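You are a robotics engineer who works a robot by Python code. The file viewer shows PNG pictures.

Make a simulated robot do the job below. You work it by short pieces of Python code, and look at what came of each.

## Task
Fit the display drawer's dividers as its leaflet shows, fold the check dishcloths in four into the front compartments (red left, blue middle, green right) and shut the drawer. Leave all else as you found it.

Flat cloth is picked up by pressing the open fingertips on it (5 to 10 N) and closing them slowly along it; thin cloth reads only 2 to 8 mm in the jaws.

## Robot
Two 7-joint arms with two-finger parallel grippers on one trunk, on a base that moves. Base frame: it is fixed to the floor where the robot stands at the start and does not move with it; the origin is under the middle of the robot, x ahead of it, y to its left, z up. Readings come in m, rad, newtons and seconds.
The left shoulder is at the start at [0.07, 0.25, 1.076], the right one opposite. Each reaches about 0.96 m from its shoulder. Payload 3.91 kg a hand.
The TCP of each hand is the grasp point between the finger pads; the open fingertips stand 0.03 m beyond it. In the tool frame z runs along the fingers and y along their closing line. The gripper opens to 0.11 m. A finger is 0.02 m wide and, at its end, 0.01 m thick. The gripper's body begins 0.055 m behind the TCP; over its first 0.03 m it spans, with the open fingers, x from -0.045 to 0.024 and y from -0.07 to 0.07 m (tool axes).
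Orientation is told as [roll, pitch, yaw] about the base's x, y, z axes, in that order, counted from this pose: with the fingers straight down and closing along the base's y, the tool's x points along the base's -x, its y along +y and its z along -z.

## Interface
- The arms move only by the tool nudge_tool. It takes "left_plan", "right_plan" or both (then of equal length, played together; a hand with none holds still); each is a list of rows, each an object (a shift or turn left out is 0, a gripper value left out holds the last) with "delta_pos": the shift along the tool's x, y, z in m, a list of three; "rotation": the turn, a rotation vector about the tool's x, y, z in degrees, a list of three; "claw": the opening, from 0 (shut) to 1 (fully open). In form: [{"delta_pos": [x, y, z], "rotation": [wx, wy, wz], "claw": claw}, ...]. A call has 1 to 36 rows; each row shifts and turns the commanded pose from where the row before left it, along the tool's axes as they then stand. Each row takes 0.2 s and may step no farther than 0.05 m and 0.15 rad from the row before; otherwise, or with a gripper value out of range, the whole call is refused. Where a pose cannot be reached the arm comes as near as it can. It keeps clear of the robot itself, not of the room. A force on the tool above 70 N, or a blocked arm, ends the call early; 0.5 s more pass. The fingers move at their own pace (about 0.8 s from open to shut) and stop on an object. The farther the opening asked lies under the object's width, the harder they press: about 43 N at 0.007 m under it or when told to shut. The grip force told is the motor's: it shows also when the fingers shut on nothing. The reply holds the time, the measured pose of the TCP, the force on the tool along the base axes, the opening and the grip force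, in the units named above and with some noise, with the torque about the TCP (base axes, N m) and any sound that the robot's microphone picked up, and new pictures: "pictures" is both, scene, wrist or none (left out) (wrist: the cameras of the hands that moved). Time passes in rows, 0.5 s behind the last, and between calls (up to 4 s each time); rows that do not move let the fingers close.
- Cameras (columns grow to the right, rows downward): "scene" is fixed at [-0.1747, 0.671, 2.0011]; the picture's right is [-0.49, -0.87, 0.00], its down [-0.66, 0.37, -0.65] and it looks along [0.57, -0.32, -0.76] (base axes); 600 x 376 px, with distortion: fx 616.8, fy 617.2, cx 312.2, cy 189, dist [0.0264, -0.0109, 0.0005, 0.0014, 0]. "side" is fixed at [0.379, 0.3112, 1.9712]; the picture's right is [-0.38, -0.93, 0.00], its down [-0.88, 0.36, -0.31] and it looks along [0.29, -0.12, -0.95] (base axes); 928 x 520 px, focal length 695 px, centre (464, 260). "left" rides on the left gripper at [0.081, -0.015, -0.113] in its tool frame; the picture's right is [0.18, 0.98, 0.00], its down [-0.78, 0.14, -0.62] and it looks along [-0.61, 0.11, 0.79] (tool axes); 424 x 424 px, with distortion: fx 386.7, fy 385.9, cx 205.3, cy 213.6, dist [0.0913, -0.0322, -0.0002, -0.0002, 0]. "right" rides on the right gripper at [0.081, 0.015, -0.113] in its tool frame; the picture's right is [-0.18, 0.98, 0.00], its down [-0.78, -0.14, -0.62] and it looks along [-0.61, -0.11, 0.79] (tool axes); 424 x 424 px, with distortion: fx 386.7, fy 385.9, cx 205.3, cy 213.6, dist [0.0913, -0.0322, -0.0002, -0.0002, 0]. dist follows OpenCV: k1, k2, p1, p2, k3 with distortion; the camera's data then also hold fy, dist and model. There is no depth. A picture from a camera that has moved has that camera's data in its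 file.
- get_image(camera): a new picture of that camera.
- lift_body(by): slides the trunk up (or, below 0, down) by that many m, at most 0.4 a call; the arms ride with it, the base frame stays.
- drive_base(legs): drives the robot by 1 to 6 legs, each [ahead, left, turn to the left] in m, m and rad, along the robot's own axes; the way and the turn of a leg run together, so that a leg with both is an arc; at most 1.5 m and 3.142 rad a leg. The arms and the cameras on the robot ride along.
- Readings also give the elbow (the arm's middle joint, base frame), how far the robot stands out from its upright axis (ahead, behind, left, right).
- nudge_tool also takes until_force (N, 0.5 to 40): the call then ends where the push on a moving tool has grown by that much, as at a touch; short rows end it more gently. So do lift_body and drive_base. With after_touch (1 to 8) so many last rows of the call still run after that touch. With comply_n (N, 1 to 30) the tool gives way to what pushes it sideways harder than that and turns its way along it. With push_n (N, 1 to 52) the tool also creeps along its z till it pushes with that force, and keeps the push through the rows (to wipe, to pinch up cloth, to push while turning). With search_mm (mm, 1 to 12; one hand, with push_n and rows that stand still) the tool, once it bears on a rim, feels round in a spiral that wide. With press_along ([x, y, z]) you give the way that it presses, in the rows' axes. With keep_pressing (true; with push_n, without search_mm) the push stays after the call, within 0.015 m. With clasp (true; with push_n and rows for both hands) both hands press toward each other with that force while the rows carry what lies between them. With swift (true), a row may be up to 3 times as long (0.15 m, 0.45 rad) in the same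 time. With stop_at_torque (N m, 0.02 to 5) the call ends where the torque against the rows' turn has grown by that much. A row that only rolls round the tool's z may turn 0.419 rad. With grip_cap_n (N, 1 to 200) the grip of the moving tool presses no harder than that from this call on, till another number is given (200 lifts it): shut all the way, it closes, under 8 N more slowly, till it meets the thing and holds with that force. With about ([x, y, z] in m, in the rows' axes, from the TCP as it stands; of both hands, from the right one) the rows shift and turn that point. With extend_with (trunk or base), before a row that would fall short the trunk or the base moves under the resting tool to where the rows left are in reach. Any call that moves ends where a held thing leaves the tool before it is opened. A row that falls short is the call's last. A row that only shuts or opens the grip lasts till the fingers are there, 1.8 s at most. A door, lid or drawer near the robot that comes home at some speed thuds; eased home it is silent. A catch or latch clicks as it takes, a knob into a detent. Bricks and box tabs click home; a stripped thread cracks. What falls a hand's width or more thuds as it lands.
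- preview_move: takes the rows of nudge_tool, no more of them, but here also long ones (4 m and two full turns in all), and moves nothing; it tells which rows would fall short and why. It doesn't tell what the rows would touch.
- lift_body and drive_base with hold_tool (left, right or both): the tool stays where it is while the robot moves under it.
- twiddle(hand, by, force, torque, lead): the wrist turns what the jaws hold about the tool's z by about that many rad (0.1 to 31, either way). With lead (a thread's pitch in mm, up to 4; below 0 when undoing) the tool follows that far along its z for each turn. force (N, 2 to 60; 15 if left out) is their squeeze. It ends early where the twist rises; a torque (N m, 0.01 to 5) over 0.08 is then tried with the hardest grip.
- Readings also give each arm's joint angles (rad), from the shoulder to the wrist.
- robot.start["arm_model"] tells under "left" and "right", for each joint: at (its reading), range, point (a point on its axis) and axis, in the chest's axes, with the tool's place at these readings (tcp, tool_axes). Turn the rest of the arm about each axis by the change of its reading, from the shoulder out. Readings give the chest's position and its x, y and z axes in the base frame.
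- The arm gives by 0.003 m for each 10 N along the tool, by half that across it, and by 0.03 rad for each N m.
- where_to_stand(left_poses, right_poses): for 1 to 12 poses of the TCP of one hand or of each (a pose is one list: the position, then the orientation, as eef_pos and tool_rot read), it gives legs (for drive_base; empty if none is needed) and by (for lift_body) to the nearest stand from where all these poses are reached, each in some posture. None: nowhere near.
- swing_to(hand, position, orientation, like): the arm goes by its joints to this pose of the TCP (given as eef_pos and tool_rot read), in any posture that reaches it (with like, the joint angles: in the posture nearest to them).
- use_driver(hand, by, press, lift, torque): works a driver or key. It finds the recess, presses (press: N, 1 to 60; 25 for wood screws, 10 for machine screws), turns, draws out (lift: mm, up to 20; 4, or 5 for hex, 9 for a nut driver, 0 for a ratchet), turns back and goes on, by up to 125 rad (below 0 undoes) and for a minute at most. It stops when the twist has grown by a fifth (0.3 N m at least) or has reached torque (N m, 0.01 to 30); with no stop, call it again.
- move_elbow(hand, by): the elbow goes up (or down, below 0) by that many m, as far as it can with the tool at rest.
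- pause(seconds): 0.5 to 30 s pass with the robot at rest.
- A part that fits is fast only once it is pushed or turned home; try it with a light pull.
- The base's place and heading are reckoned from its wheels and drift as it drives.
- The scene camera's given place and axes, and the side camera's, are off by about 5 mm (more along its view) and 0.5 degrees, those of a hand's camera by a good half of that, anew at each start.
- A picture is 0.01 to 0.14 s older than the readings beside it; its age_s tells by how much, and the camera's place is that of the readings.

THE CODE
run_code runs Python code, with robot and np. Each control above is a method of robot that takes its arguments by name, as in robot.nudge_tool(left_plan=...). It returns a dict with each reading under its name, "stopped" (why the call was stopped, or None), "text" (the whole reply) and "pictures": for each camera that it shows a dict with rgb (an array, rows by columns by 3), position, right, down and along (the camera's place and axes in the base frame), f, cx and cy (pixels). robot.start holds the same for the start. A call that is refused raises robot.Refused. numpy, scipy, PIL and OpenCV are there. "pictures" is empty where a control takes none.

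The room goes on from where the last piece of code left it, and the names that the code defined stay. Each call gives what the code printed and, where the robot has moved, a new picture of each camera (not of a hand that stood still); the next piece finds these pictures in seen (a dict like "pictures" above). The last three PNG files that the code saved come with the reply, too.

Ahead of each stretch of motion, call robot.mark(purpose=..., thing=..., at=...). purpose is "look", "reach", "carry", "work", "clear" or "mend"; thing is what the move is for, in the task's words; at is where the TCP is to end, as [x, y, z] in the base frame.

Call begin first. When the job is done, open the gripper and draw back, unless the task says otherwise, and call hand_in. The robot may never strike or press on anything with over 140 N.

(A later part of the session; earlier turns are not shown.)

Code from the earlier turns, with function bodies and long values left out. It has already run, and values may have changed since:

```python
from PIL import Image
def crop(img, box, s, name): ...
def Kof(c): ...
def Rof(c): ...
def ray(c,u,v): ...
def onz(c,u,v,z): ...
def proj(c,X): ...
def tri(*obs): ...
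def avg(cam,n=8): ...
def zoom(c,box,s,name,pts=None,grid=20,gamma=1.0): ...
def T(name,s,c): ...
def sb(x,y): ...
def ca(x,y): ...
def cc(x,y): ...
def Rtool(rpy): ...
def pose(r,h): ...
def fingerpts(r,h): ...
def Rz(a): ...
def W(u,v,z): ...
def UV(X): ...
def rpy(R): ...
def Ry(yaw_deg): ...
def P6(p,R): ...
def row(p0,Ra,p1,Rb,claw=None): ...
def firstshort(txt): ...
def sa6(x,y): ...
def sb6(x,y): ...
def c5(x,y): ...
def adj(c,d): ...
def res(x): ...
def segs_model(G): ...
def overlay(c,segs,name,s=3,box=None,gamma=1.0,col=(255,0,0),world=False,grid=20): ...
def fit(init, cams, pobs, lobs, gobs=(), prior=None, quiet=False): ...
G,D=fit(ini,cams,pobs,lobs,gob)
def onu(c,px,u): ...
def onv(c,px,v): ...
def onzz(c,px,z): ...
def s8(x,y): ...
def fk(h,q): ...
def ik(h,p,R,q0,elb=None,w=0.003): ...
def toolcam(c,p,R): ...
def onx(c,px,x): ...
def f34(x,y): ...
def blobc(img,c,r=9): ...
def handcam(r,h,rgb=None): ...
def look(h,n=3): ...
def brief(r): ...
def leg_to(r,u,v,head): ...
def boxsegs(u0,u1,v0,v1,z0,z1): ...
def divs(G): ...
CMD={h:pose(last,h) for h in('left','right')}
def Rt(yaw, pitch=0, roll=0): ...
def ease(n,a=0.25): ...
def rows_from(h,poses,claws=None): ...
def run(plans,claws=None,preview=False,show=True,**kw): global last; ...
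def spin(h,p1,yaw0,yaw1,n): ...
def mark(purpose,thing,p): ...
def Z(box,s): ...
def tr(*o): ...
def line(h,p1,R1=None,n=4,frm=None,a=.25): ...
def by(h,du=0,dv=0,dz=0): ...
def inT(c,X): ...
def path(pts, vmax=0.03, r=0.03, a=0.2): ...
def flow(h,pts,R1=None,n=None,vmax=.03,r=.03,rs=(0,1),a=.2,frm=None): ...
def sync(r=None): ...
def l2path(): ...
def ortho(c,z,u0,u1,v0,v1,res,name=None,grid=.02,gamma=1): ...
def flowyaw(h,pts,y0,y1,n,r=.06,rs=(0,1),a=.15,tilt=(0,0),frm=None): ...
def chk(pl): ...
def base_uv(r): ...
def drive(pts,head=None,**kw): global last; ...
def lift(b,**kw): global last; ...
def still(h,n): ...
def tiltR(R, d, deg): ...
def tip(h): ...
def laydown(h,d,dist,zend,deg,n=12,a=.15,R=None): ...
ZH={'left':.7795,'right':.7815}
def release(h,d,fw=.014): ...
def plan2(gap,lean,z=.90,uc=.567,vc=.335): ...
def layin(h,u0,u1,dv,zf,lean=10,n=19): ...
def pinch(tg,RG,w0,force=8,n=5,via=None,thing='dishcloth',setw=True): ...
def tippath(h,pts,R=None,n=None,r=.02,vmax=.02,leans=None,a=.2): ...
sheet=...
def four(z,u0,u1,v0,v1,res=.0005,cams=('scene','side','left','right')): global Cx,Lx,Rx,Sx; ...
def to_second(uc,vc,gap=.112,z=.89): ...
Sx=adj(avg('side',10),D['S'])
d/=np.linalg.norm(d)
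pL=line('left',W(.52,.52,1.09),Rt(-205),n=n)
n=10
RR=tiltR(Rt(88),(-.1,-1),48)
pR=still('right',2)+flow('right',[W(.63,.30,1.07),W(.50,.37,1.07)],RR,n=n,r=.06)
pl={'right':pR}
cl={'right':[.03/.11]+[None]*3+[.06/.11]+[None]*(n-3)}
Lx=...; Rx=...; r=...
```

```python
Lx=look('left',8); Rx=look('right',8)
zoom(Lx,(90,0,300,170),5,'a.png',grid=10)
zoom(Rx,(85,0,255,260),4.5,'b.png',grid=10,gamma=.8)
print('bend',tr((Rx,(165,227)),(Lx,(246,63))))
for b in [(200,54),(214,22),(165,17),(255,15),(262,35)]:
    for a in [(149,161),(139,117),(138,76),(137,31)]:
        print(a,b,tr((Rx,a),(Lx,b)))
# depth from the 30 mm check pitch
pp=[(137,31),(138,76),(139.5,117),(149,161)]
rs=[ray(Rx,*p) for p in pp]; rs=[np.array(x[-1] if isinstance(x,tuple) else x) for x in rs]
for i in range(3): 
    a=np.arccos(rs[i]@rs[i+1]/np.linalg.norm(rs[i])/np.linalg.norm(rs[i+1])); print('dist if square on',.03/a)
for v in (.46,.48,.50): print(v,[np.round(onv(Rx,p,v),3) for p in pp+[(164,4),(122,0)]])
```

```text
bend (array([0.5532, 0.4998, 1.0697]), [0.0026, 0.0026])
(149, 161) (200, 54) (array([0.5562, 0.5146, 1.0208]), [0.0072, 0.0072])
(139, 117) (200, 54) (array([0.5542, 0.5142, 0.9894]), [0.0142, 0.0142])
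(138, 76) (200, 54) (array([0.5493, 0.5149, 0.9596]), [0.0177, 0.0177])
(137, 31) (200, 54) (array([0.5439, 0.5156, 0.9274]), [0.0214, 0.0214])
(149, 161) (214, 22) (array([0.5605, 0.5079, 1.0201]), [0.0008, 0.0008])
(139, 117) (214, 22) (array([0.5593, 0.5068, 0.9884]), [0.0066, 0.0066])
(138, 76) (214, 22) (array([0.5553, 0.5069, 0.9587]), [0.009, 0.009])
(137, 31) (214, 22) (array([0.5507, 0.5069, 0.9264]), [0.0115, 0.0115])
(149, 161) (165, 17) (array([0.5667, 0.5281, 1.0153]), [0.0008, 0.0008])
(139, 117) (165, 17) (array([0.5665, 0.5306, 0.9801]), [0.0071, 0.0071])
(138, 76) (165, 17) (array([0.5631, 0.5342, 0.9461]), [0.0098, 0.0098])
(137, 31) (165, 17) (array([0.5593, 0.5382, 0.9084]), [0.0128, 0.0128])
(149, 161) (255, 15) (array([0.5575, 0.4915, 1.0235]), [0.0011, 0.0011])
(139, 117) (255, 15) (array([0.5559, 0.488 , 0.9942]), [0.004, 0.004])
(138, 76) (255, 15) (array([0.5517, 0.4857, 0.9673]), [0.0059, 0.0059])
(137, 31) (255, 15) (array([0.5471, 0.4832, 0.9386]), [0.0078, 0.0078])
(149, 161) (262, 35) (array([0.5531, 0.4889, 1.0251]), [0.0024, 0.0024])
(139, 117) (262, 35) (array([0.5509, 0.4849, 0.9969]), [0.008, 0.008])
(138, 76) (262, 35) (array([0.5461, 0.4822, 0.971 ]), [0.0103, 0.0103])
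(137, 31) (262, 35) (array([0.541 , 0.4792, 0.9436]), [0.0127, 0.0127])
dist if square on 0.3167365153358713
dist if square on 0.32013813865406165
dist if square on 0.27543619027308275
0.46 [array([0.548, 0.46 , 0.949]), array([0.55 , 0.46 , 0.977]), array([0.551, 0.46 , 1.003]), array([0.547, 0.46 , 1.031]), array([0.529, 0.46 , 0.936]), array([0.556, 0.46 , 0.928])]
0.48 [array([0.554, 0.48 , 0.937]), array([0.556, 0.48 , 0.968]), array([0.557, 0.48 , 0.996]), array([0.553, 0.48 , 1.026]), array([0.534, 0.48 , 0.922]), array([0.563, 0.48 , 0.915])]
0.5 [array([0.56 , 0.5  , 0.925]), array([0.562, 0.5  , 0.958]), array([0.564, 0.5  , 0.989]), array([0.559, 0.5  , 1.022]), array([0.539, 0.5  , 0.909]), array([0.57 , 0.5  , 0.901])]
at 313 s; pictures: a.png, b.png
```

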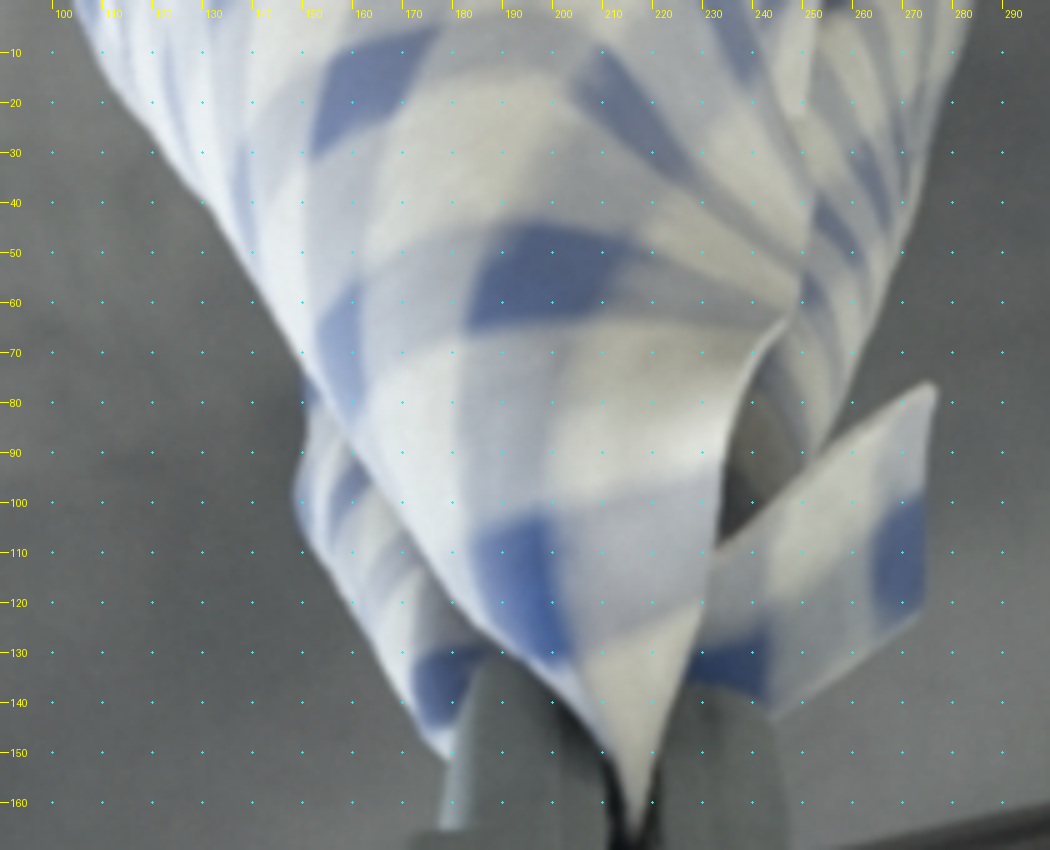

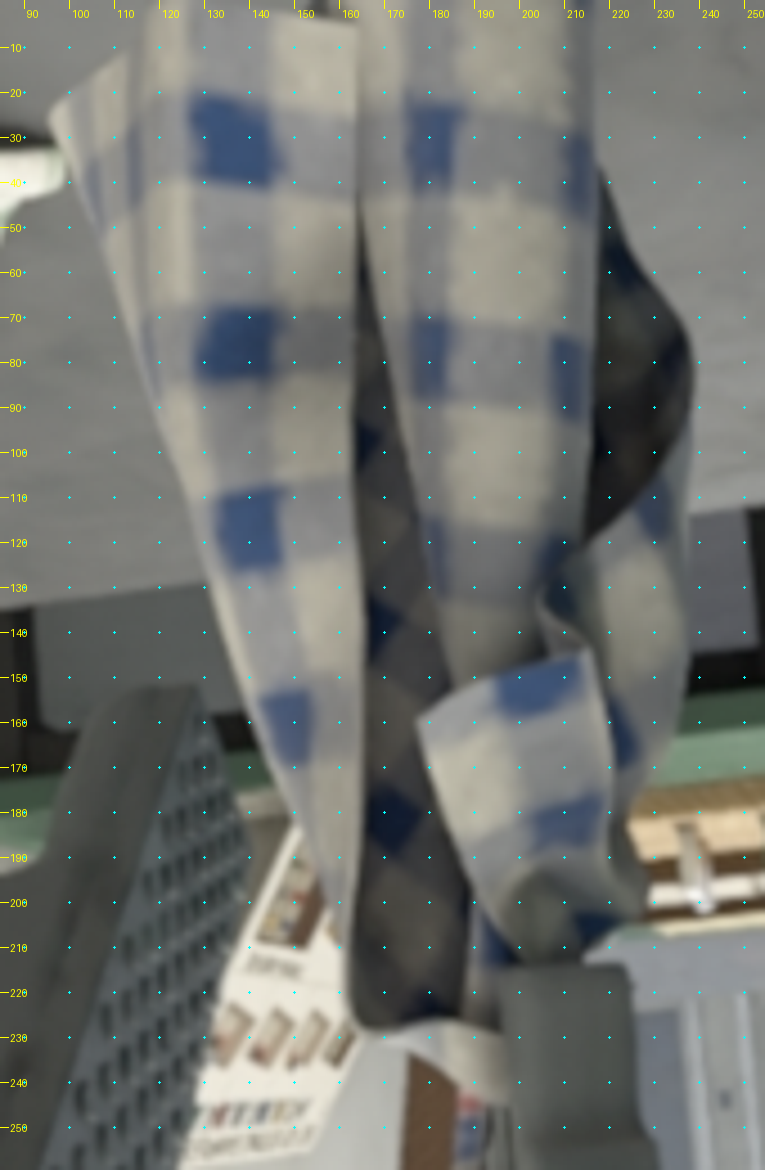

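```python
sync(); R1=Rx
RR=tiltR(Rt(105),(.26,-.97),50); zz=RR[:,2]; tp=W(.562,.505,.928); g=tp-.03*zz
pR=flow('right',[W(.56,.39,1.03),g-.05*zz],RR,n=8,r=.05)
pl={'right':pR}; chk(pl); cl={'right':[.045/.11]*8}
r=run(pl,cl,preview=True)
if 'every row is in reach' in r['text']:
    mark('mend','blue dishcloth',g); r=run(pl,cl)
    Rx=look('right',6)
    zoom(Rx,(80,40,340,300),4,'b.png',grid=10,gamma=.8)
```

```text
right 8 max step 0.0226 2.81 (8.59)
every row is in reach
t 315.4 stopped None
left uvz [0.5204 0.5196 1.0912] rpy [ -0.06   0.   154.99] F [-0.2  0.1  0. ] T [-0.02 -0.04  0.04] w 0.0027 g 43.6 q [ 1.68  0.7  -1.48  1.99  1.7  -1.68 -2.29]
right uvz [0.5783 0.4471 0.9791] rpy [  0.11 -50.19 104.85] F [-0.4  1.  -0.5] T [-0.05 -0.03 -0.03] w 0.0448 g 0.1 q [ 1.33  0.43 -1.5   1.59 -1.15  0.9   2.24]
{"right joints allow a turn about the tool's z of": [1.92, -5.236]}
at 315 s; pictures: scene, right, side, b.png
```

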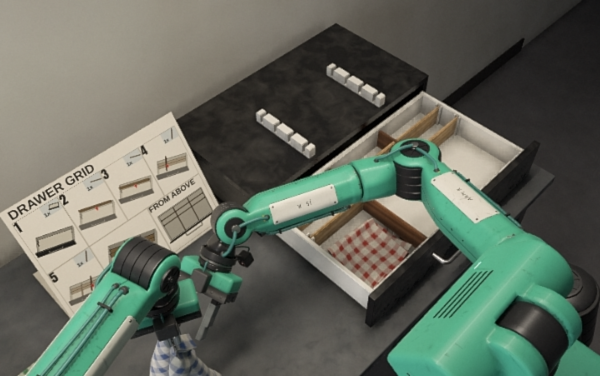

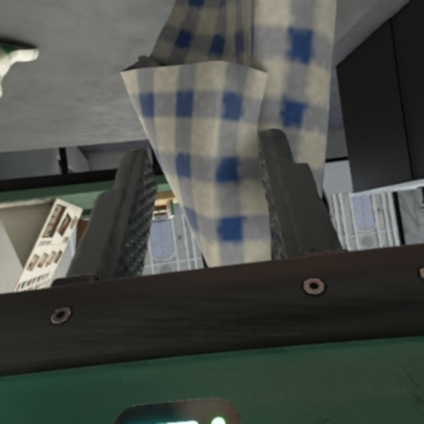

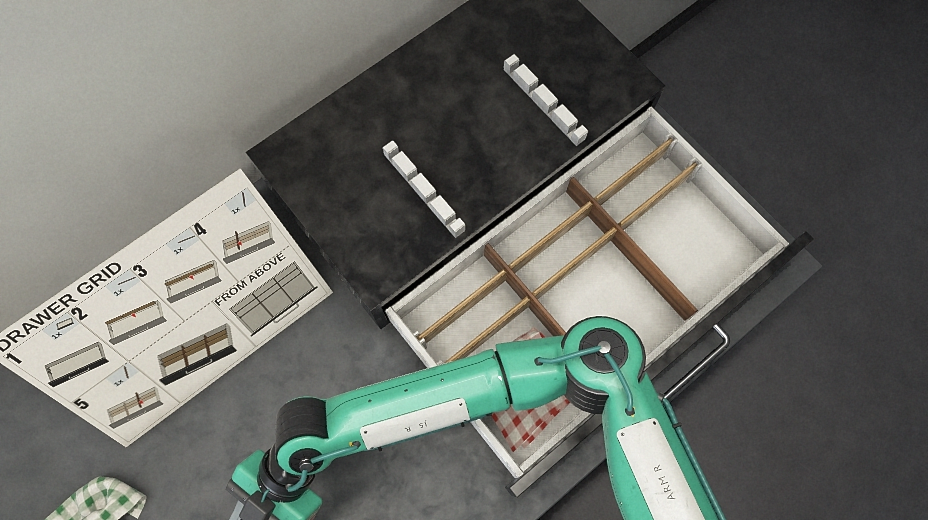

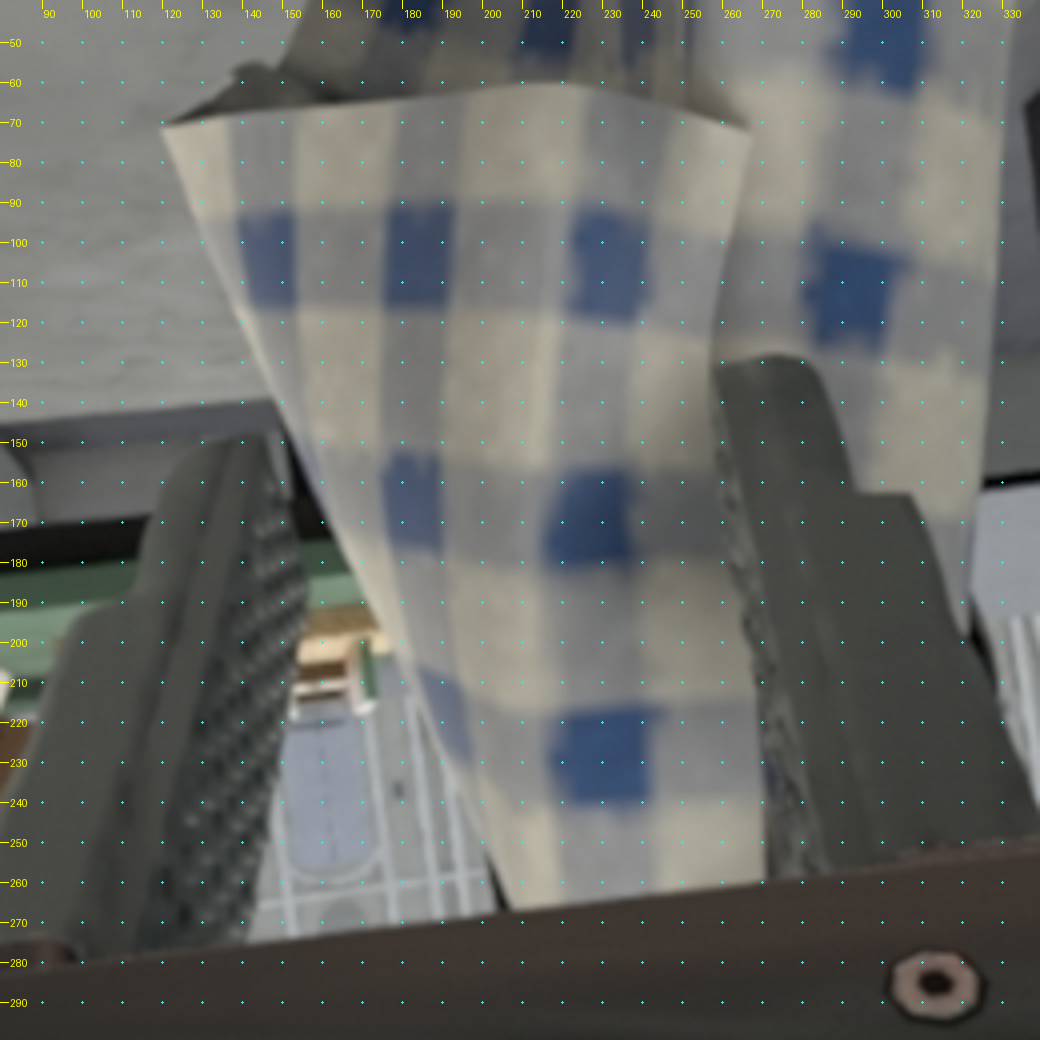

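```python
for nm,a,b in [('A',(164,6),(267,72)),('s00',(136.5,30.5),(232,105.5)),('s10',(138,76),(227,169)),('s01',(115,35),(184.5,103)),('s02',(105,40),(146,104.5)),('fold',(96,25),(120,71)),('tube',(180.5,31),(291,112))]:
    print(nm,tr((R1,a),(Rx,b)))
```

```text
A (array([0.5346, 0.4832, 0.9204]), [0.0011, 0.0011])
s00 (array([0.5543, 0.4804, 0.9356]), [0.0011, 0.0011])
s10 (array([0.5584, 0.4891, 0.9628]), [0.0009, 0.0009])
s01 (array([0.5742, 0.4927, 0.9287]), [0.0013, 0.0013])
s02 (array([0.5911, 0.5146, 0.9195]), [0.0001, 0.0001])
fold (array([0.603 , 0.5282, 0.8965]), [0.0015, 0.0015])
tube (array([0.5249, 0.4839, 0.9395]), [0.0005, 0.0005])
at 315 s; pictures: none, as the robot has not moved
```

```python
sync()
RR=tiltR(Rt(117),(.454,-.89),52); zz=RR[:,2]; tp=W(.554,.506,.919); g=tp-.03*zz
pR=flow('right',[g-.035*zz,g],RR,n=7,r=.02,rs=(0,.5))
pl={'right':pR+[pR[-1]]*6}; chk(pl); cl={'right':[.06/.11]*7+[.04/.11,.025/.11,.012/.11,0,0,0]}
mark('mend','blue dishcloth',g); r=run(pl,cl,grip_cap_n=200)
Lx=look('left',3); Rx=look('right',3)
sheet([Image.fromarray(Lx['rgb']).resize((760,760),Image.BICUBIC),Image.fromarray(Rx['rgb']).resize((760,760),Image.BICUBIC)],'c.png')
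```

```text
right 13 max step 0.0102 4.27 (8.59)
t 324.6 stopped None
left uvz [0.5207 0.5198 1.0908] rpy [ -0.06   0.   154.99] F [-0.1  0.   0. ] T [-0.02 -0.02  0.05] w 0.0027 g 43.5 q [ 1.68  0.7  -1.48  1.99  1.7  -1.68 -2.29]
right uvz [0.5651 0.4839 0.9379] rpy [ -0.   -52.02 116.88] F [-0.3  0.6 -0.1] T [-0.05 -0.02  0.  ] w 0.0029 g 14.8 q [ 1.25  0.3  -1.48  1.43 -1.07  1.03  1.98]
{"right joints allow a turn about the tool's z of": [1.92, -5.061]}
at 325 s; pictures: scene, right, side, c.png
```

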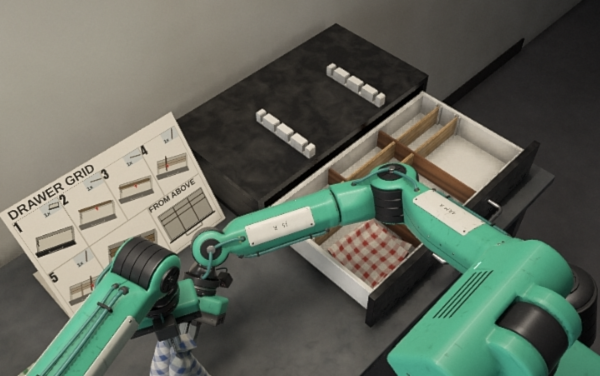

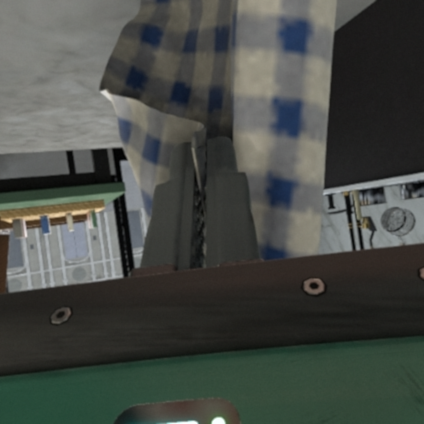

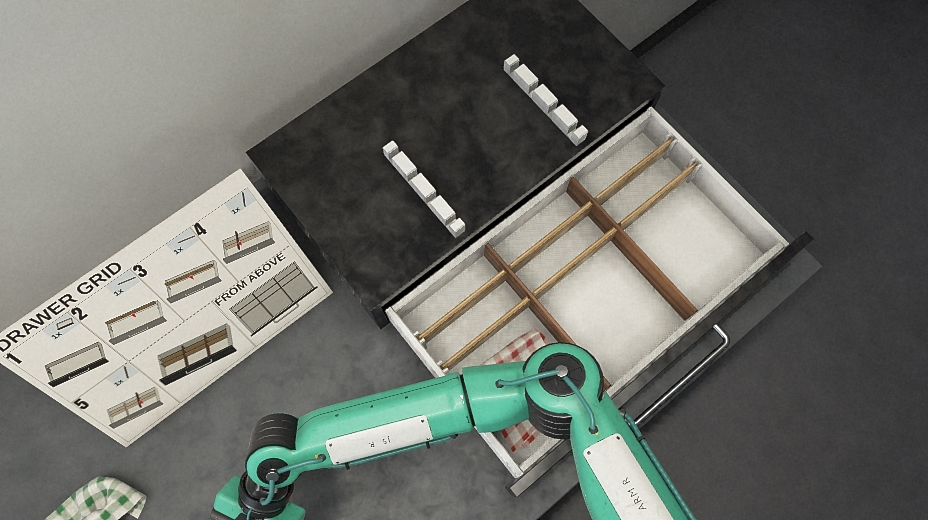

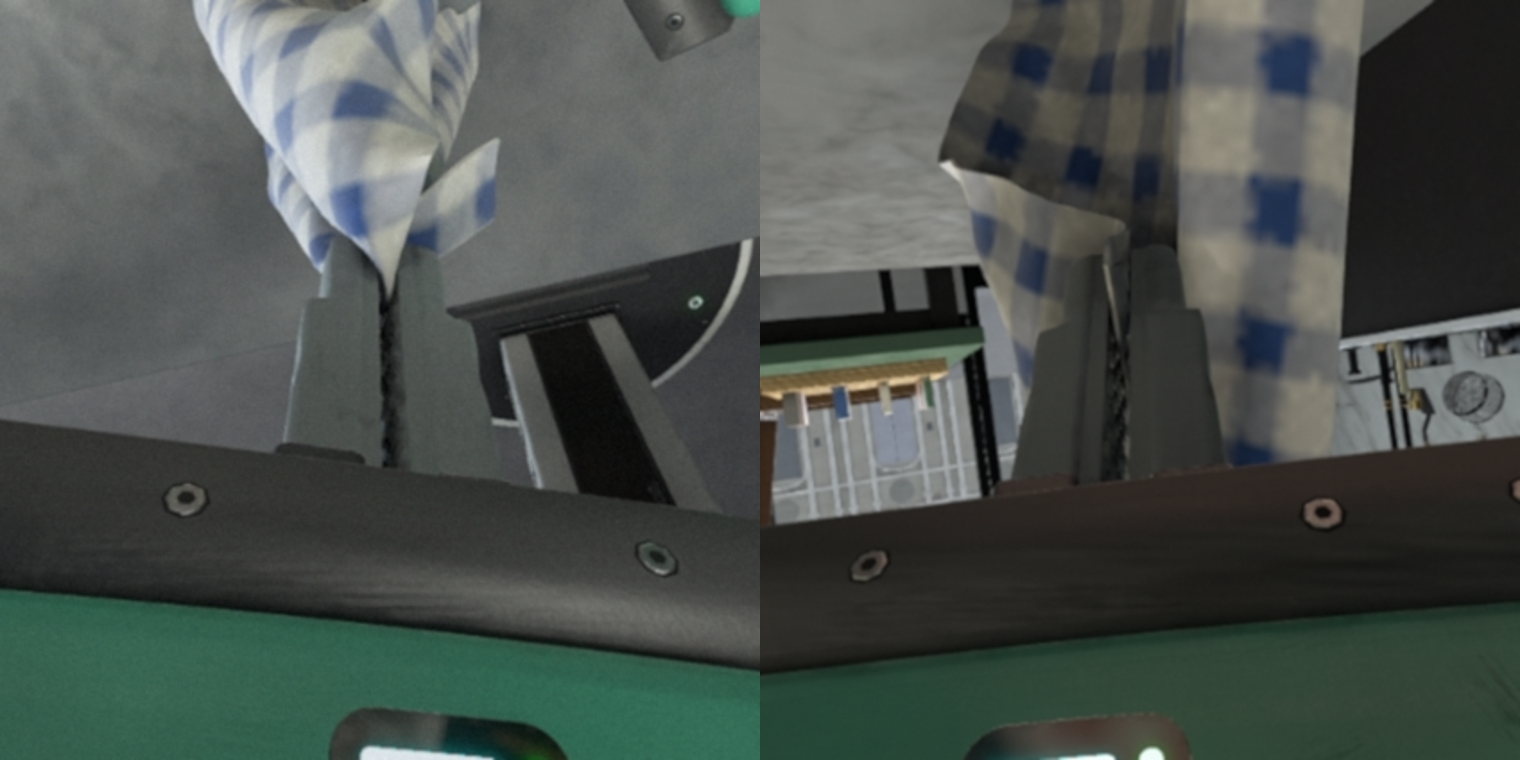

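```python
sync(); n=14
pL=line('left',W(.495,.57,1.13),Rt(-180),n=n)
pR=flow('right',[W(.64,.50,1.02),W(.665,.57,1.13)],Rt(180),n=n,r=.1)
pl={'left':pL,'right':pR}; chk(pl)
print(np.round([np.linalg.norm(a[0]+.03*a[1][:,2]-b[0]-.03*b[1][:,2]) for a,b in zip(pL,pR)],3))
r=run(pl,preview=True)
```

```text
left 14 max step 0.0064 2.32 (8.59)
right 14 max step 0.021 7.05 (8.59)
[0.145 0.142 0.138 0.136 0.136 0.137 0.14  0.143 0.148 0.153 0.159 0.164 0.168 0.17 ]
every row is in reach
at 325 s; pictures: scene, side
```

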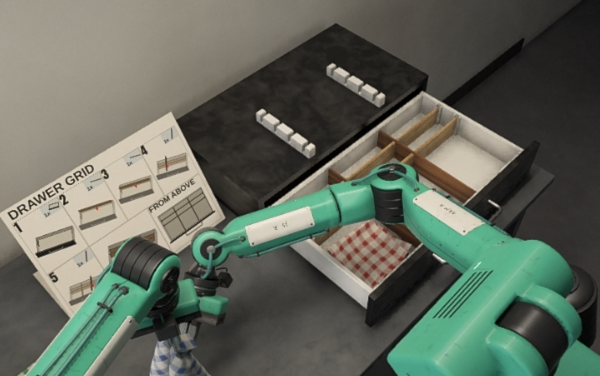

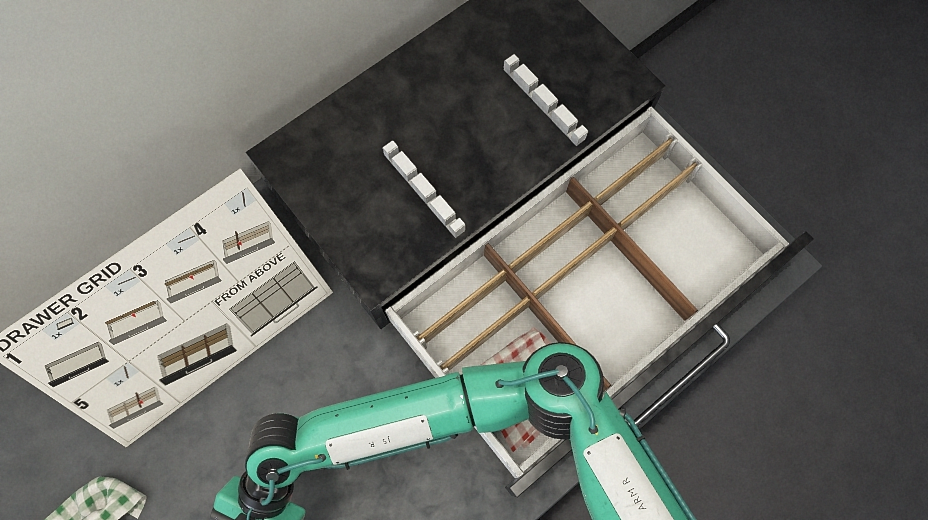

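```python
mark('mend','blue dishcloth',pR[-1][0]); r=run(pl)
Lx=look('left',3); Rx=look('right',3); Cx=adj(avg('scene',6),D['C'])
sheet([Image.fromarray(Lx['rgb']).resize((760,760),Image.BICUBIC),Image.fromarray(Rx['rgb']).resize((760,760),Image.BICUBIC)],'c.png')
zoom(Cx,(60,230,260,376),5,'a.png',grid=10,gamma=.75)
```

```text
t 328.6 stopped None
left uvz [0.4951 0.5703 1.1295] rpy [   0.     -0.29 -179.91] F [0.2 0.1 0.3] T [-0.03  0.03 -0.06] w 0.0027 g 43.4 q [ 1.75  0.84 -1.45  2.06  1.8  -1.74 -1.9 ]
right uvz [0.6635 0.5704 1.1299] rpy [  0.    -0.11 179.69] F [-0.2 -0.4 -0.1] T [ 0.06 -0.02 -0.02] w 0.0029 g 15.3 q [ 1.79 -0.31 -1.61  0.69 -1.35  1.66  1.03]
{"left joints allow a turn about the tool's z of": [1.047, -5.236], "right joints allow a turn about the tool's z of": [1.92, -4.014]}
at 331 s; pictures: scene, right, left, side, c.png, a.png
```

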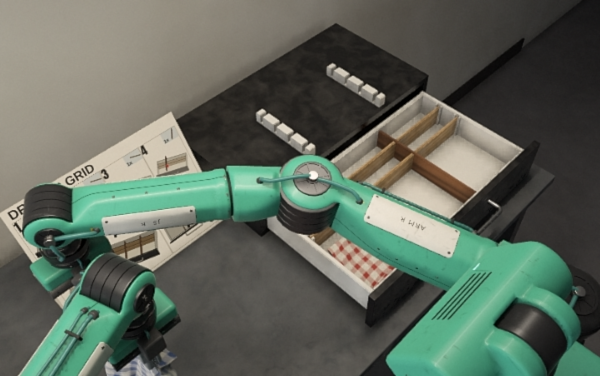

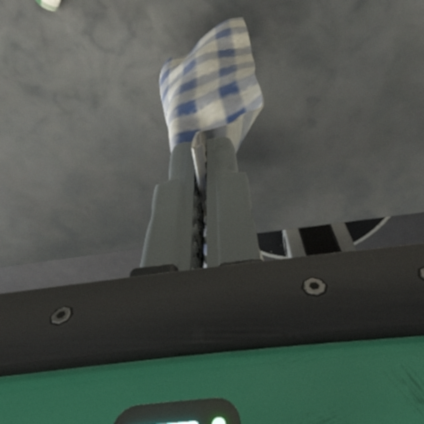

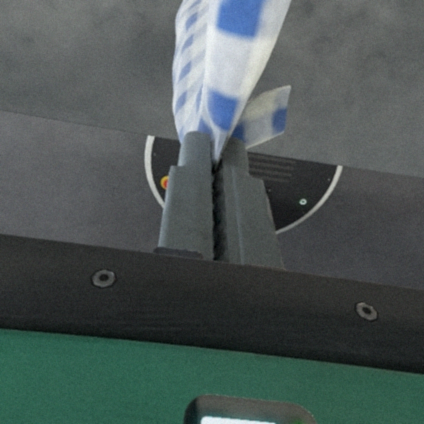

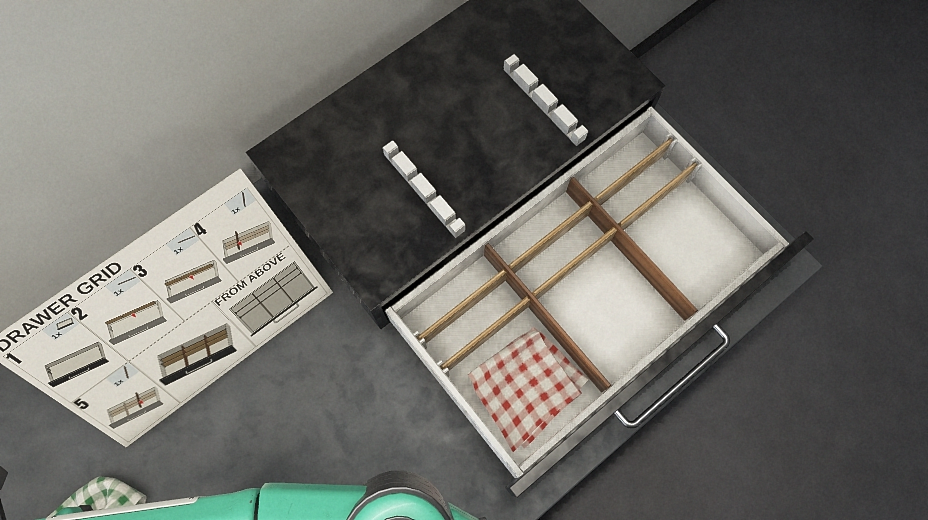

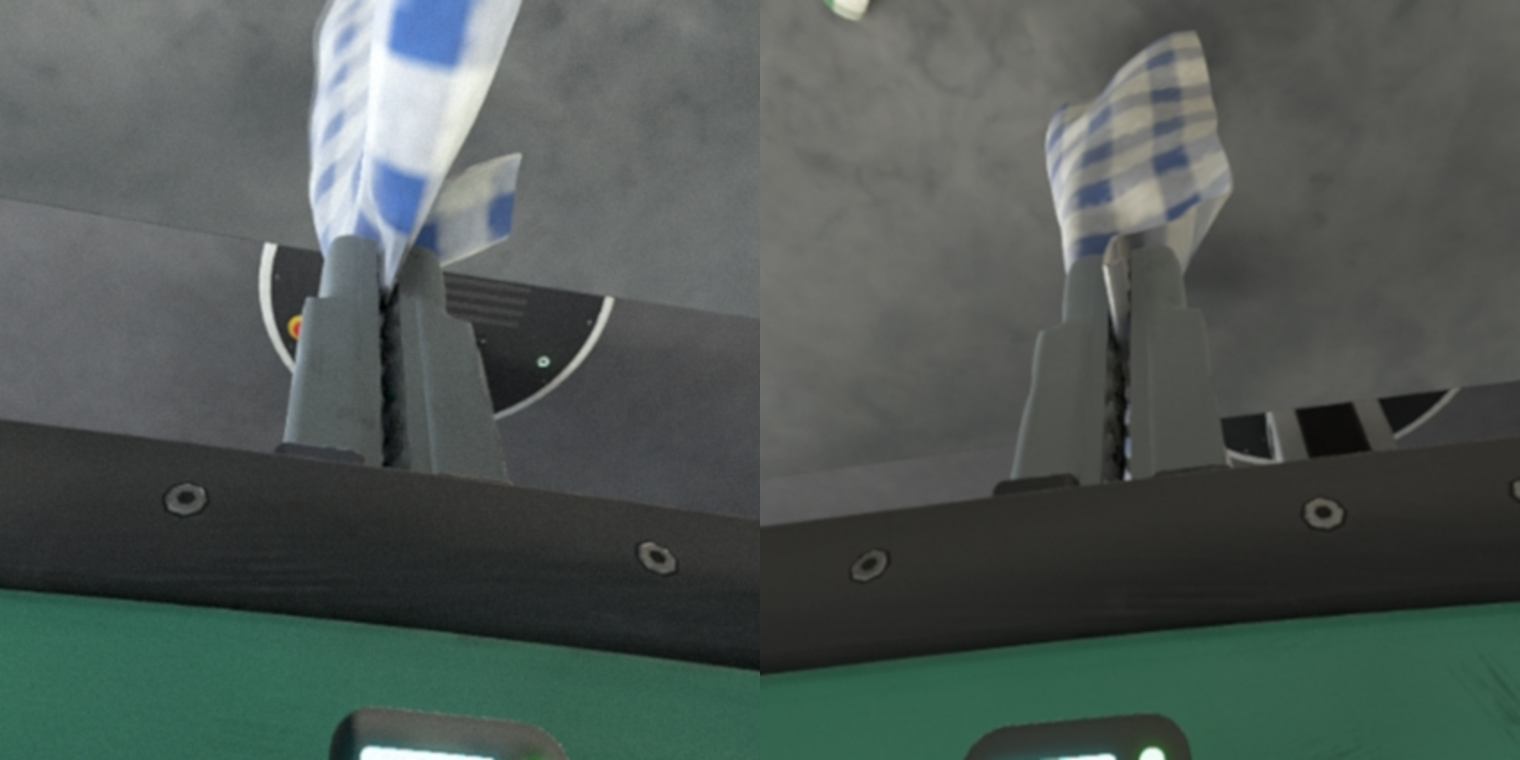

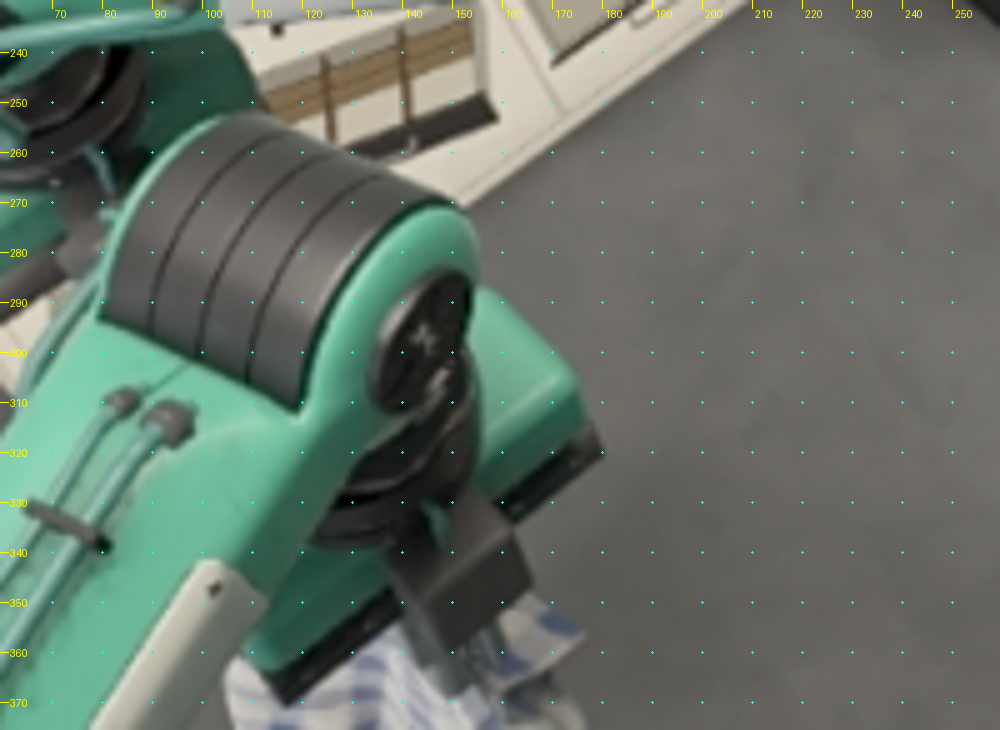

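```python
sync(); n=20
pl={h:laydown(h,(0,-1),.295,ZH[h]+.012,15,n=n) for h in('left','right')}; chk(pl)
r=run(pl,preview=True)
if 'every row is in reach' in r['text']:
    mark('mend','blue dishcloth',pl['right'][-1][0]); r=run(pl)
    four(.783,.36,.78,.20,.62,res=.0007)
```

```text
left 20 max step 0.0253 1.14 (8.59)
right 20 max step 0.0253 1.14 (8.59)
every row is in reach
t 336.2 stopped None
left uvz [0.4963 0.2678 0.8208] rpy [ -14.78   -0.17 -179.79] F [-0.  -0.4  1.4] T [-0.04  0.02 -0.02] w 0.0027 g 42.8 q [ 1.35 -0.07 -1.84  1.44  1.37 -1.56 -1.58]
right uvz [0.6664 0.2672 0.823 ] rpy [ -14.84   -0.11 -179.79] F [-0.8 -0.1 -0.2] T [-0.   -0.08 -0.03] w 0.0029 g 14.9 q [ 1.35  0.5  -1.74  1.39 -1.55  1.07  0.87]
{"left joints allow a turn about the tool's z of": [1.396, -4.712], "right joints allow a turn about the tool's z of": [2.094, -3.84]}
at 336 s; pictures: scene, right, left, side, a.png
```

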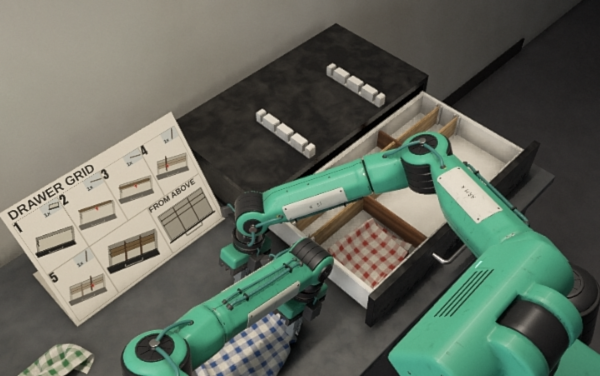

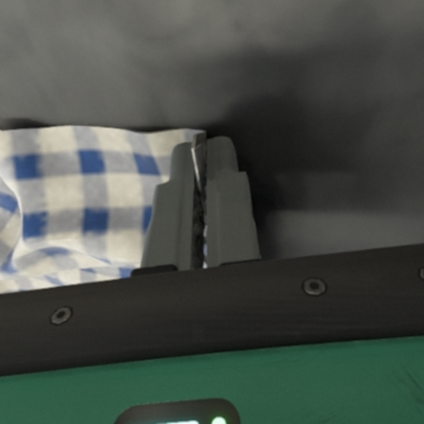

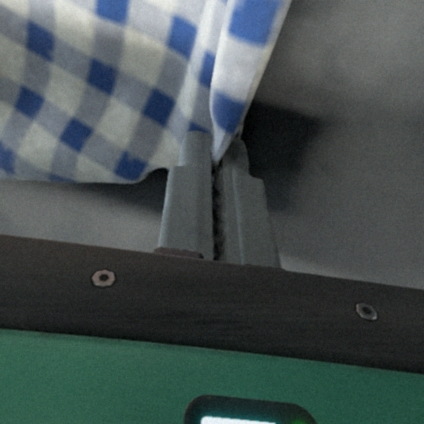

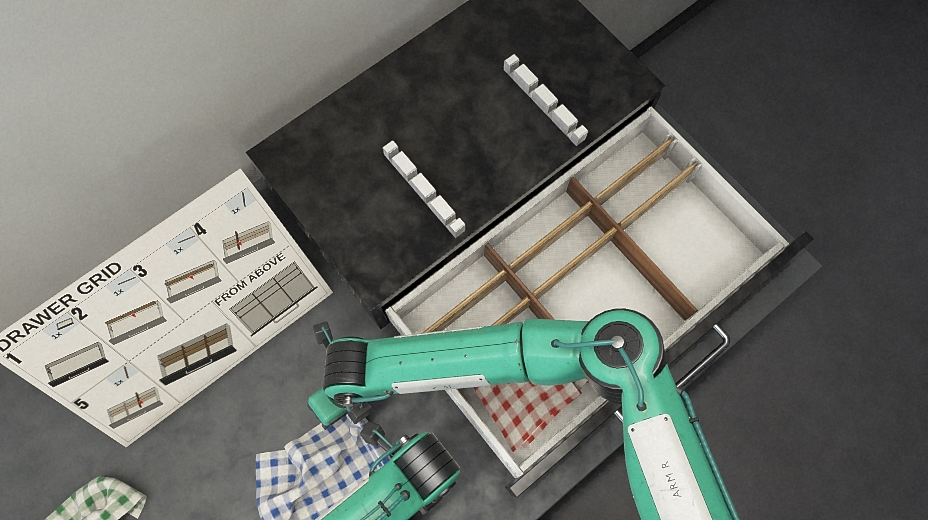

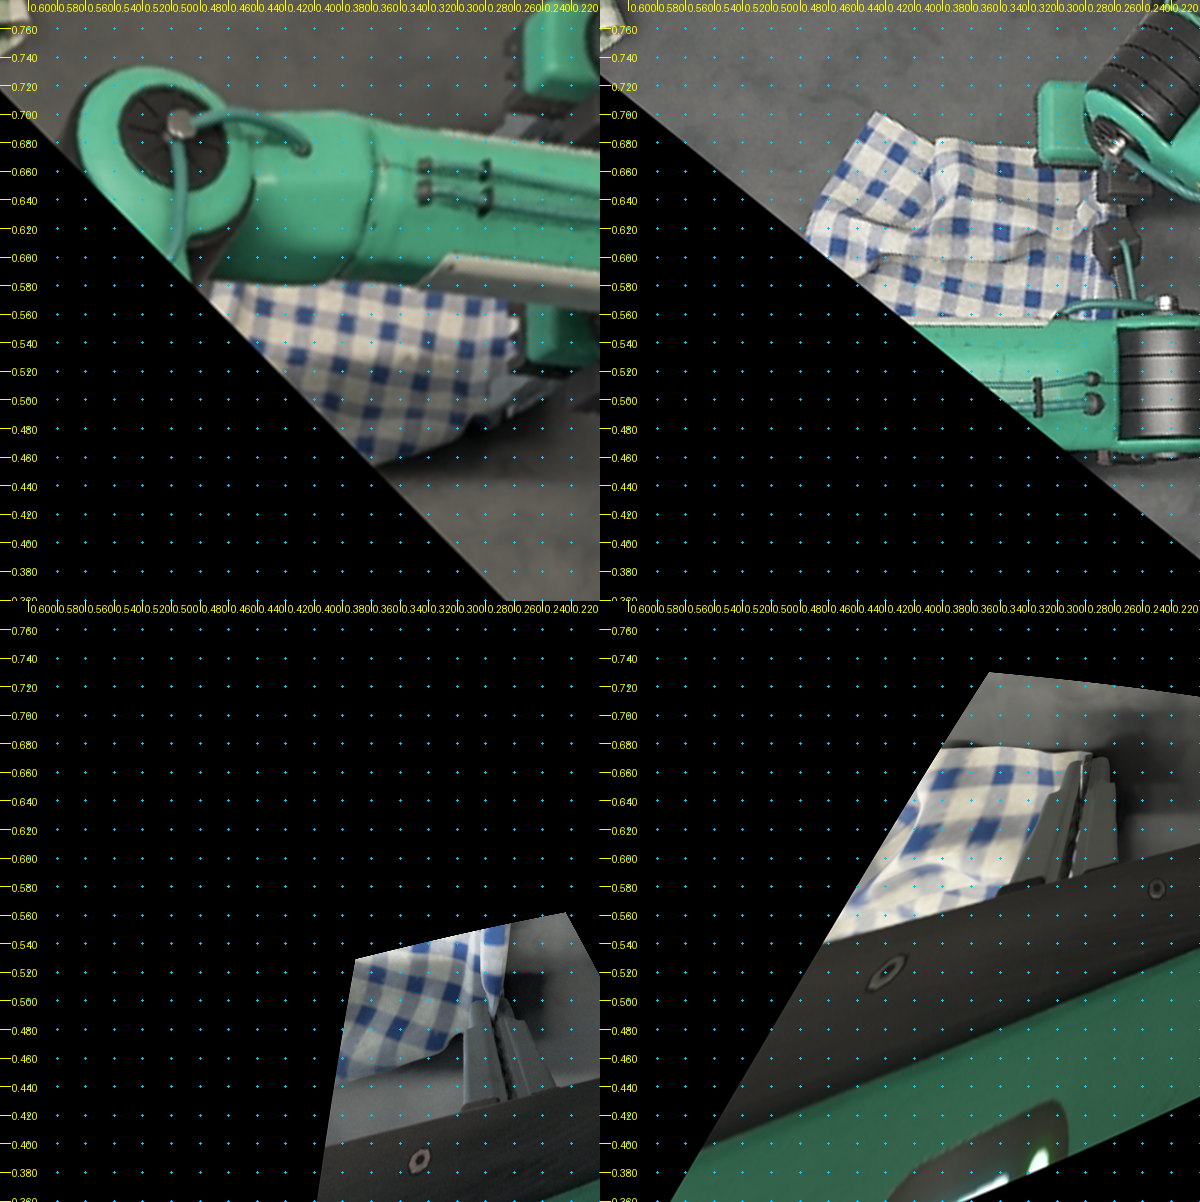

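```python
sync(); n=11
pl={}
for h,tg,y in(('left',W(.52,.49,.98),-180),('right',W(.72,.44,.96),180)):
    a=release(h,(0,-1),.008); p=a[-1][0]
    pl[h]=a+flow(h,[p+[0,0,.07],tg],Rt(y),n=n,r=.05,frm=a[-1])
chk(pl); cl={h:[.03/.11]+[None]*5+[.06/.11]+[None]*(n-4) for h in pl}
r=run(pl,cl,preview=True)
if 'every row is in reach' in r['text']:
    mark('mend','blue dishcloth',pl['right'][-1][0]); r=run(pl,cl)
    four(.783,.34,.76,.22,.64,res=.0007)
```

```text
left 14 max step 0.0342 1.67 (8.59)
right 14 max step 0.0287 1.67 (8.59)
every row is in reach
t 340.3 stopped None
left uvz [0.5194 0.4894 0.981 ] rpy [  -0.23   -0.   -179.79] F [-0.2 -0.3  0. ] T [ 0.02 -0.03 -0.01] w 0.0597 g 0.0 q [ 1.54  0.64 -1.61  1.99  1.52 -1.53 -1.79]
right uvz [0.7203 0.4398 0.9608] rpy [ -0.23   0.23 179.69] F [ 0.  -0.5  0.2] T [0.07 0.01 0.  ] w 0.0598 g 0.1 q [ 1.57 -0.02 -1.74  0.92 -1.48  1.43  0.96]
{"left joints allow a turn about the tool's z of": [1.047, -4.712], "right joints allow a turn about the tool's z of": [2.094, -3.84]}
at 340 s; pictures: scene, right, left, side, a.png
```

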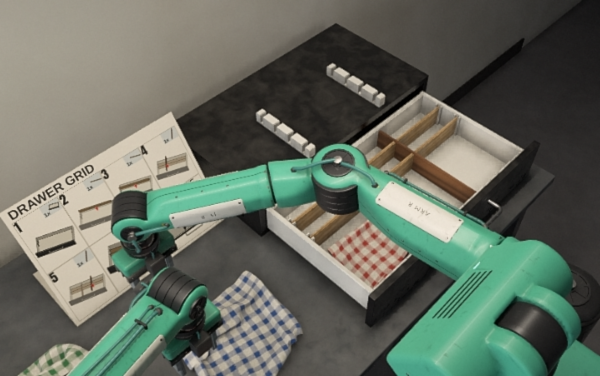

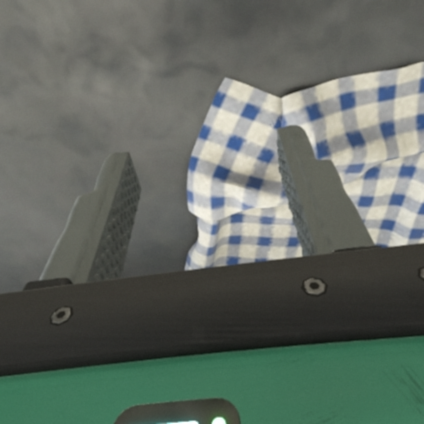

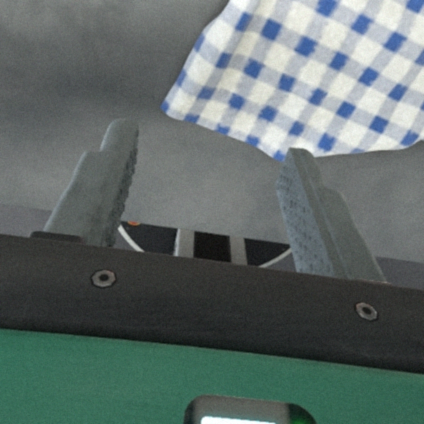

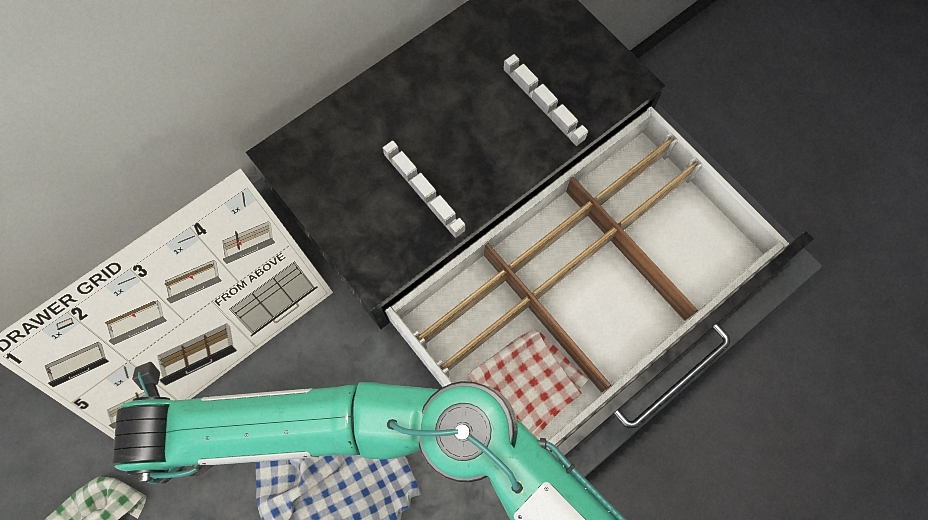

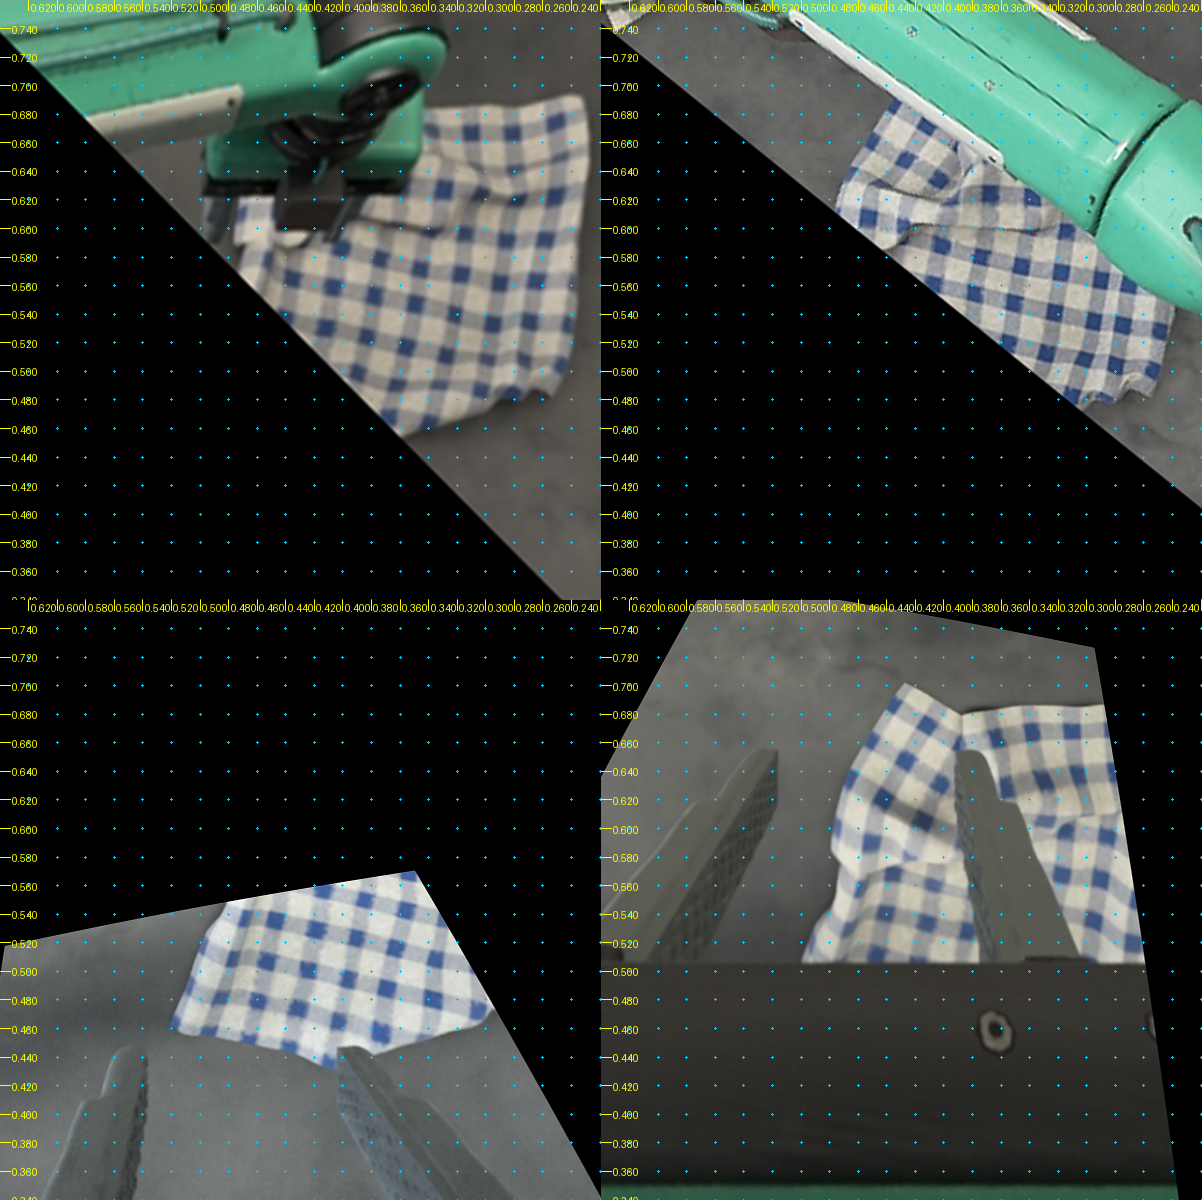

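```python
ims=[]
ortho(Lx,.782,.43,.53,.45,.55,.00016,'a.png',grid=.01); ims.append(Image.open('a.png').copy())
ortho(Rx,.783,.62,.72,.37,.47,.00016,'a.png',grid=.01); ims.append(Image.open('a.png').copy())
sheet(ims,'a.png')
print(tr((Rx,(225,77)),(Sx,(256,454))))
```

```text
(array([0.7019, 0.4274, 0.7817]), [0.0001, 0.0001])
at 340 s; pictures: a.png
```

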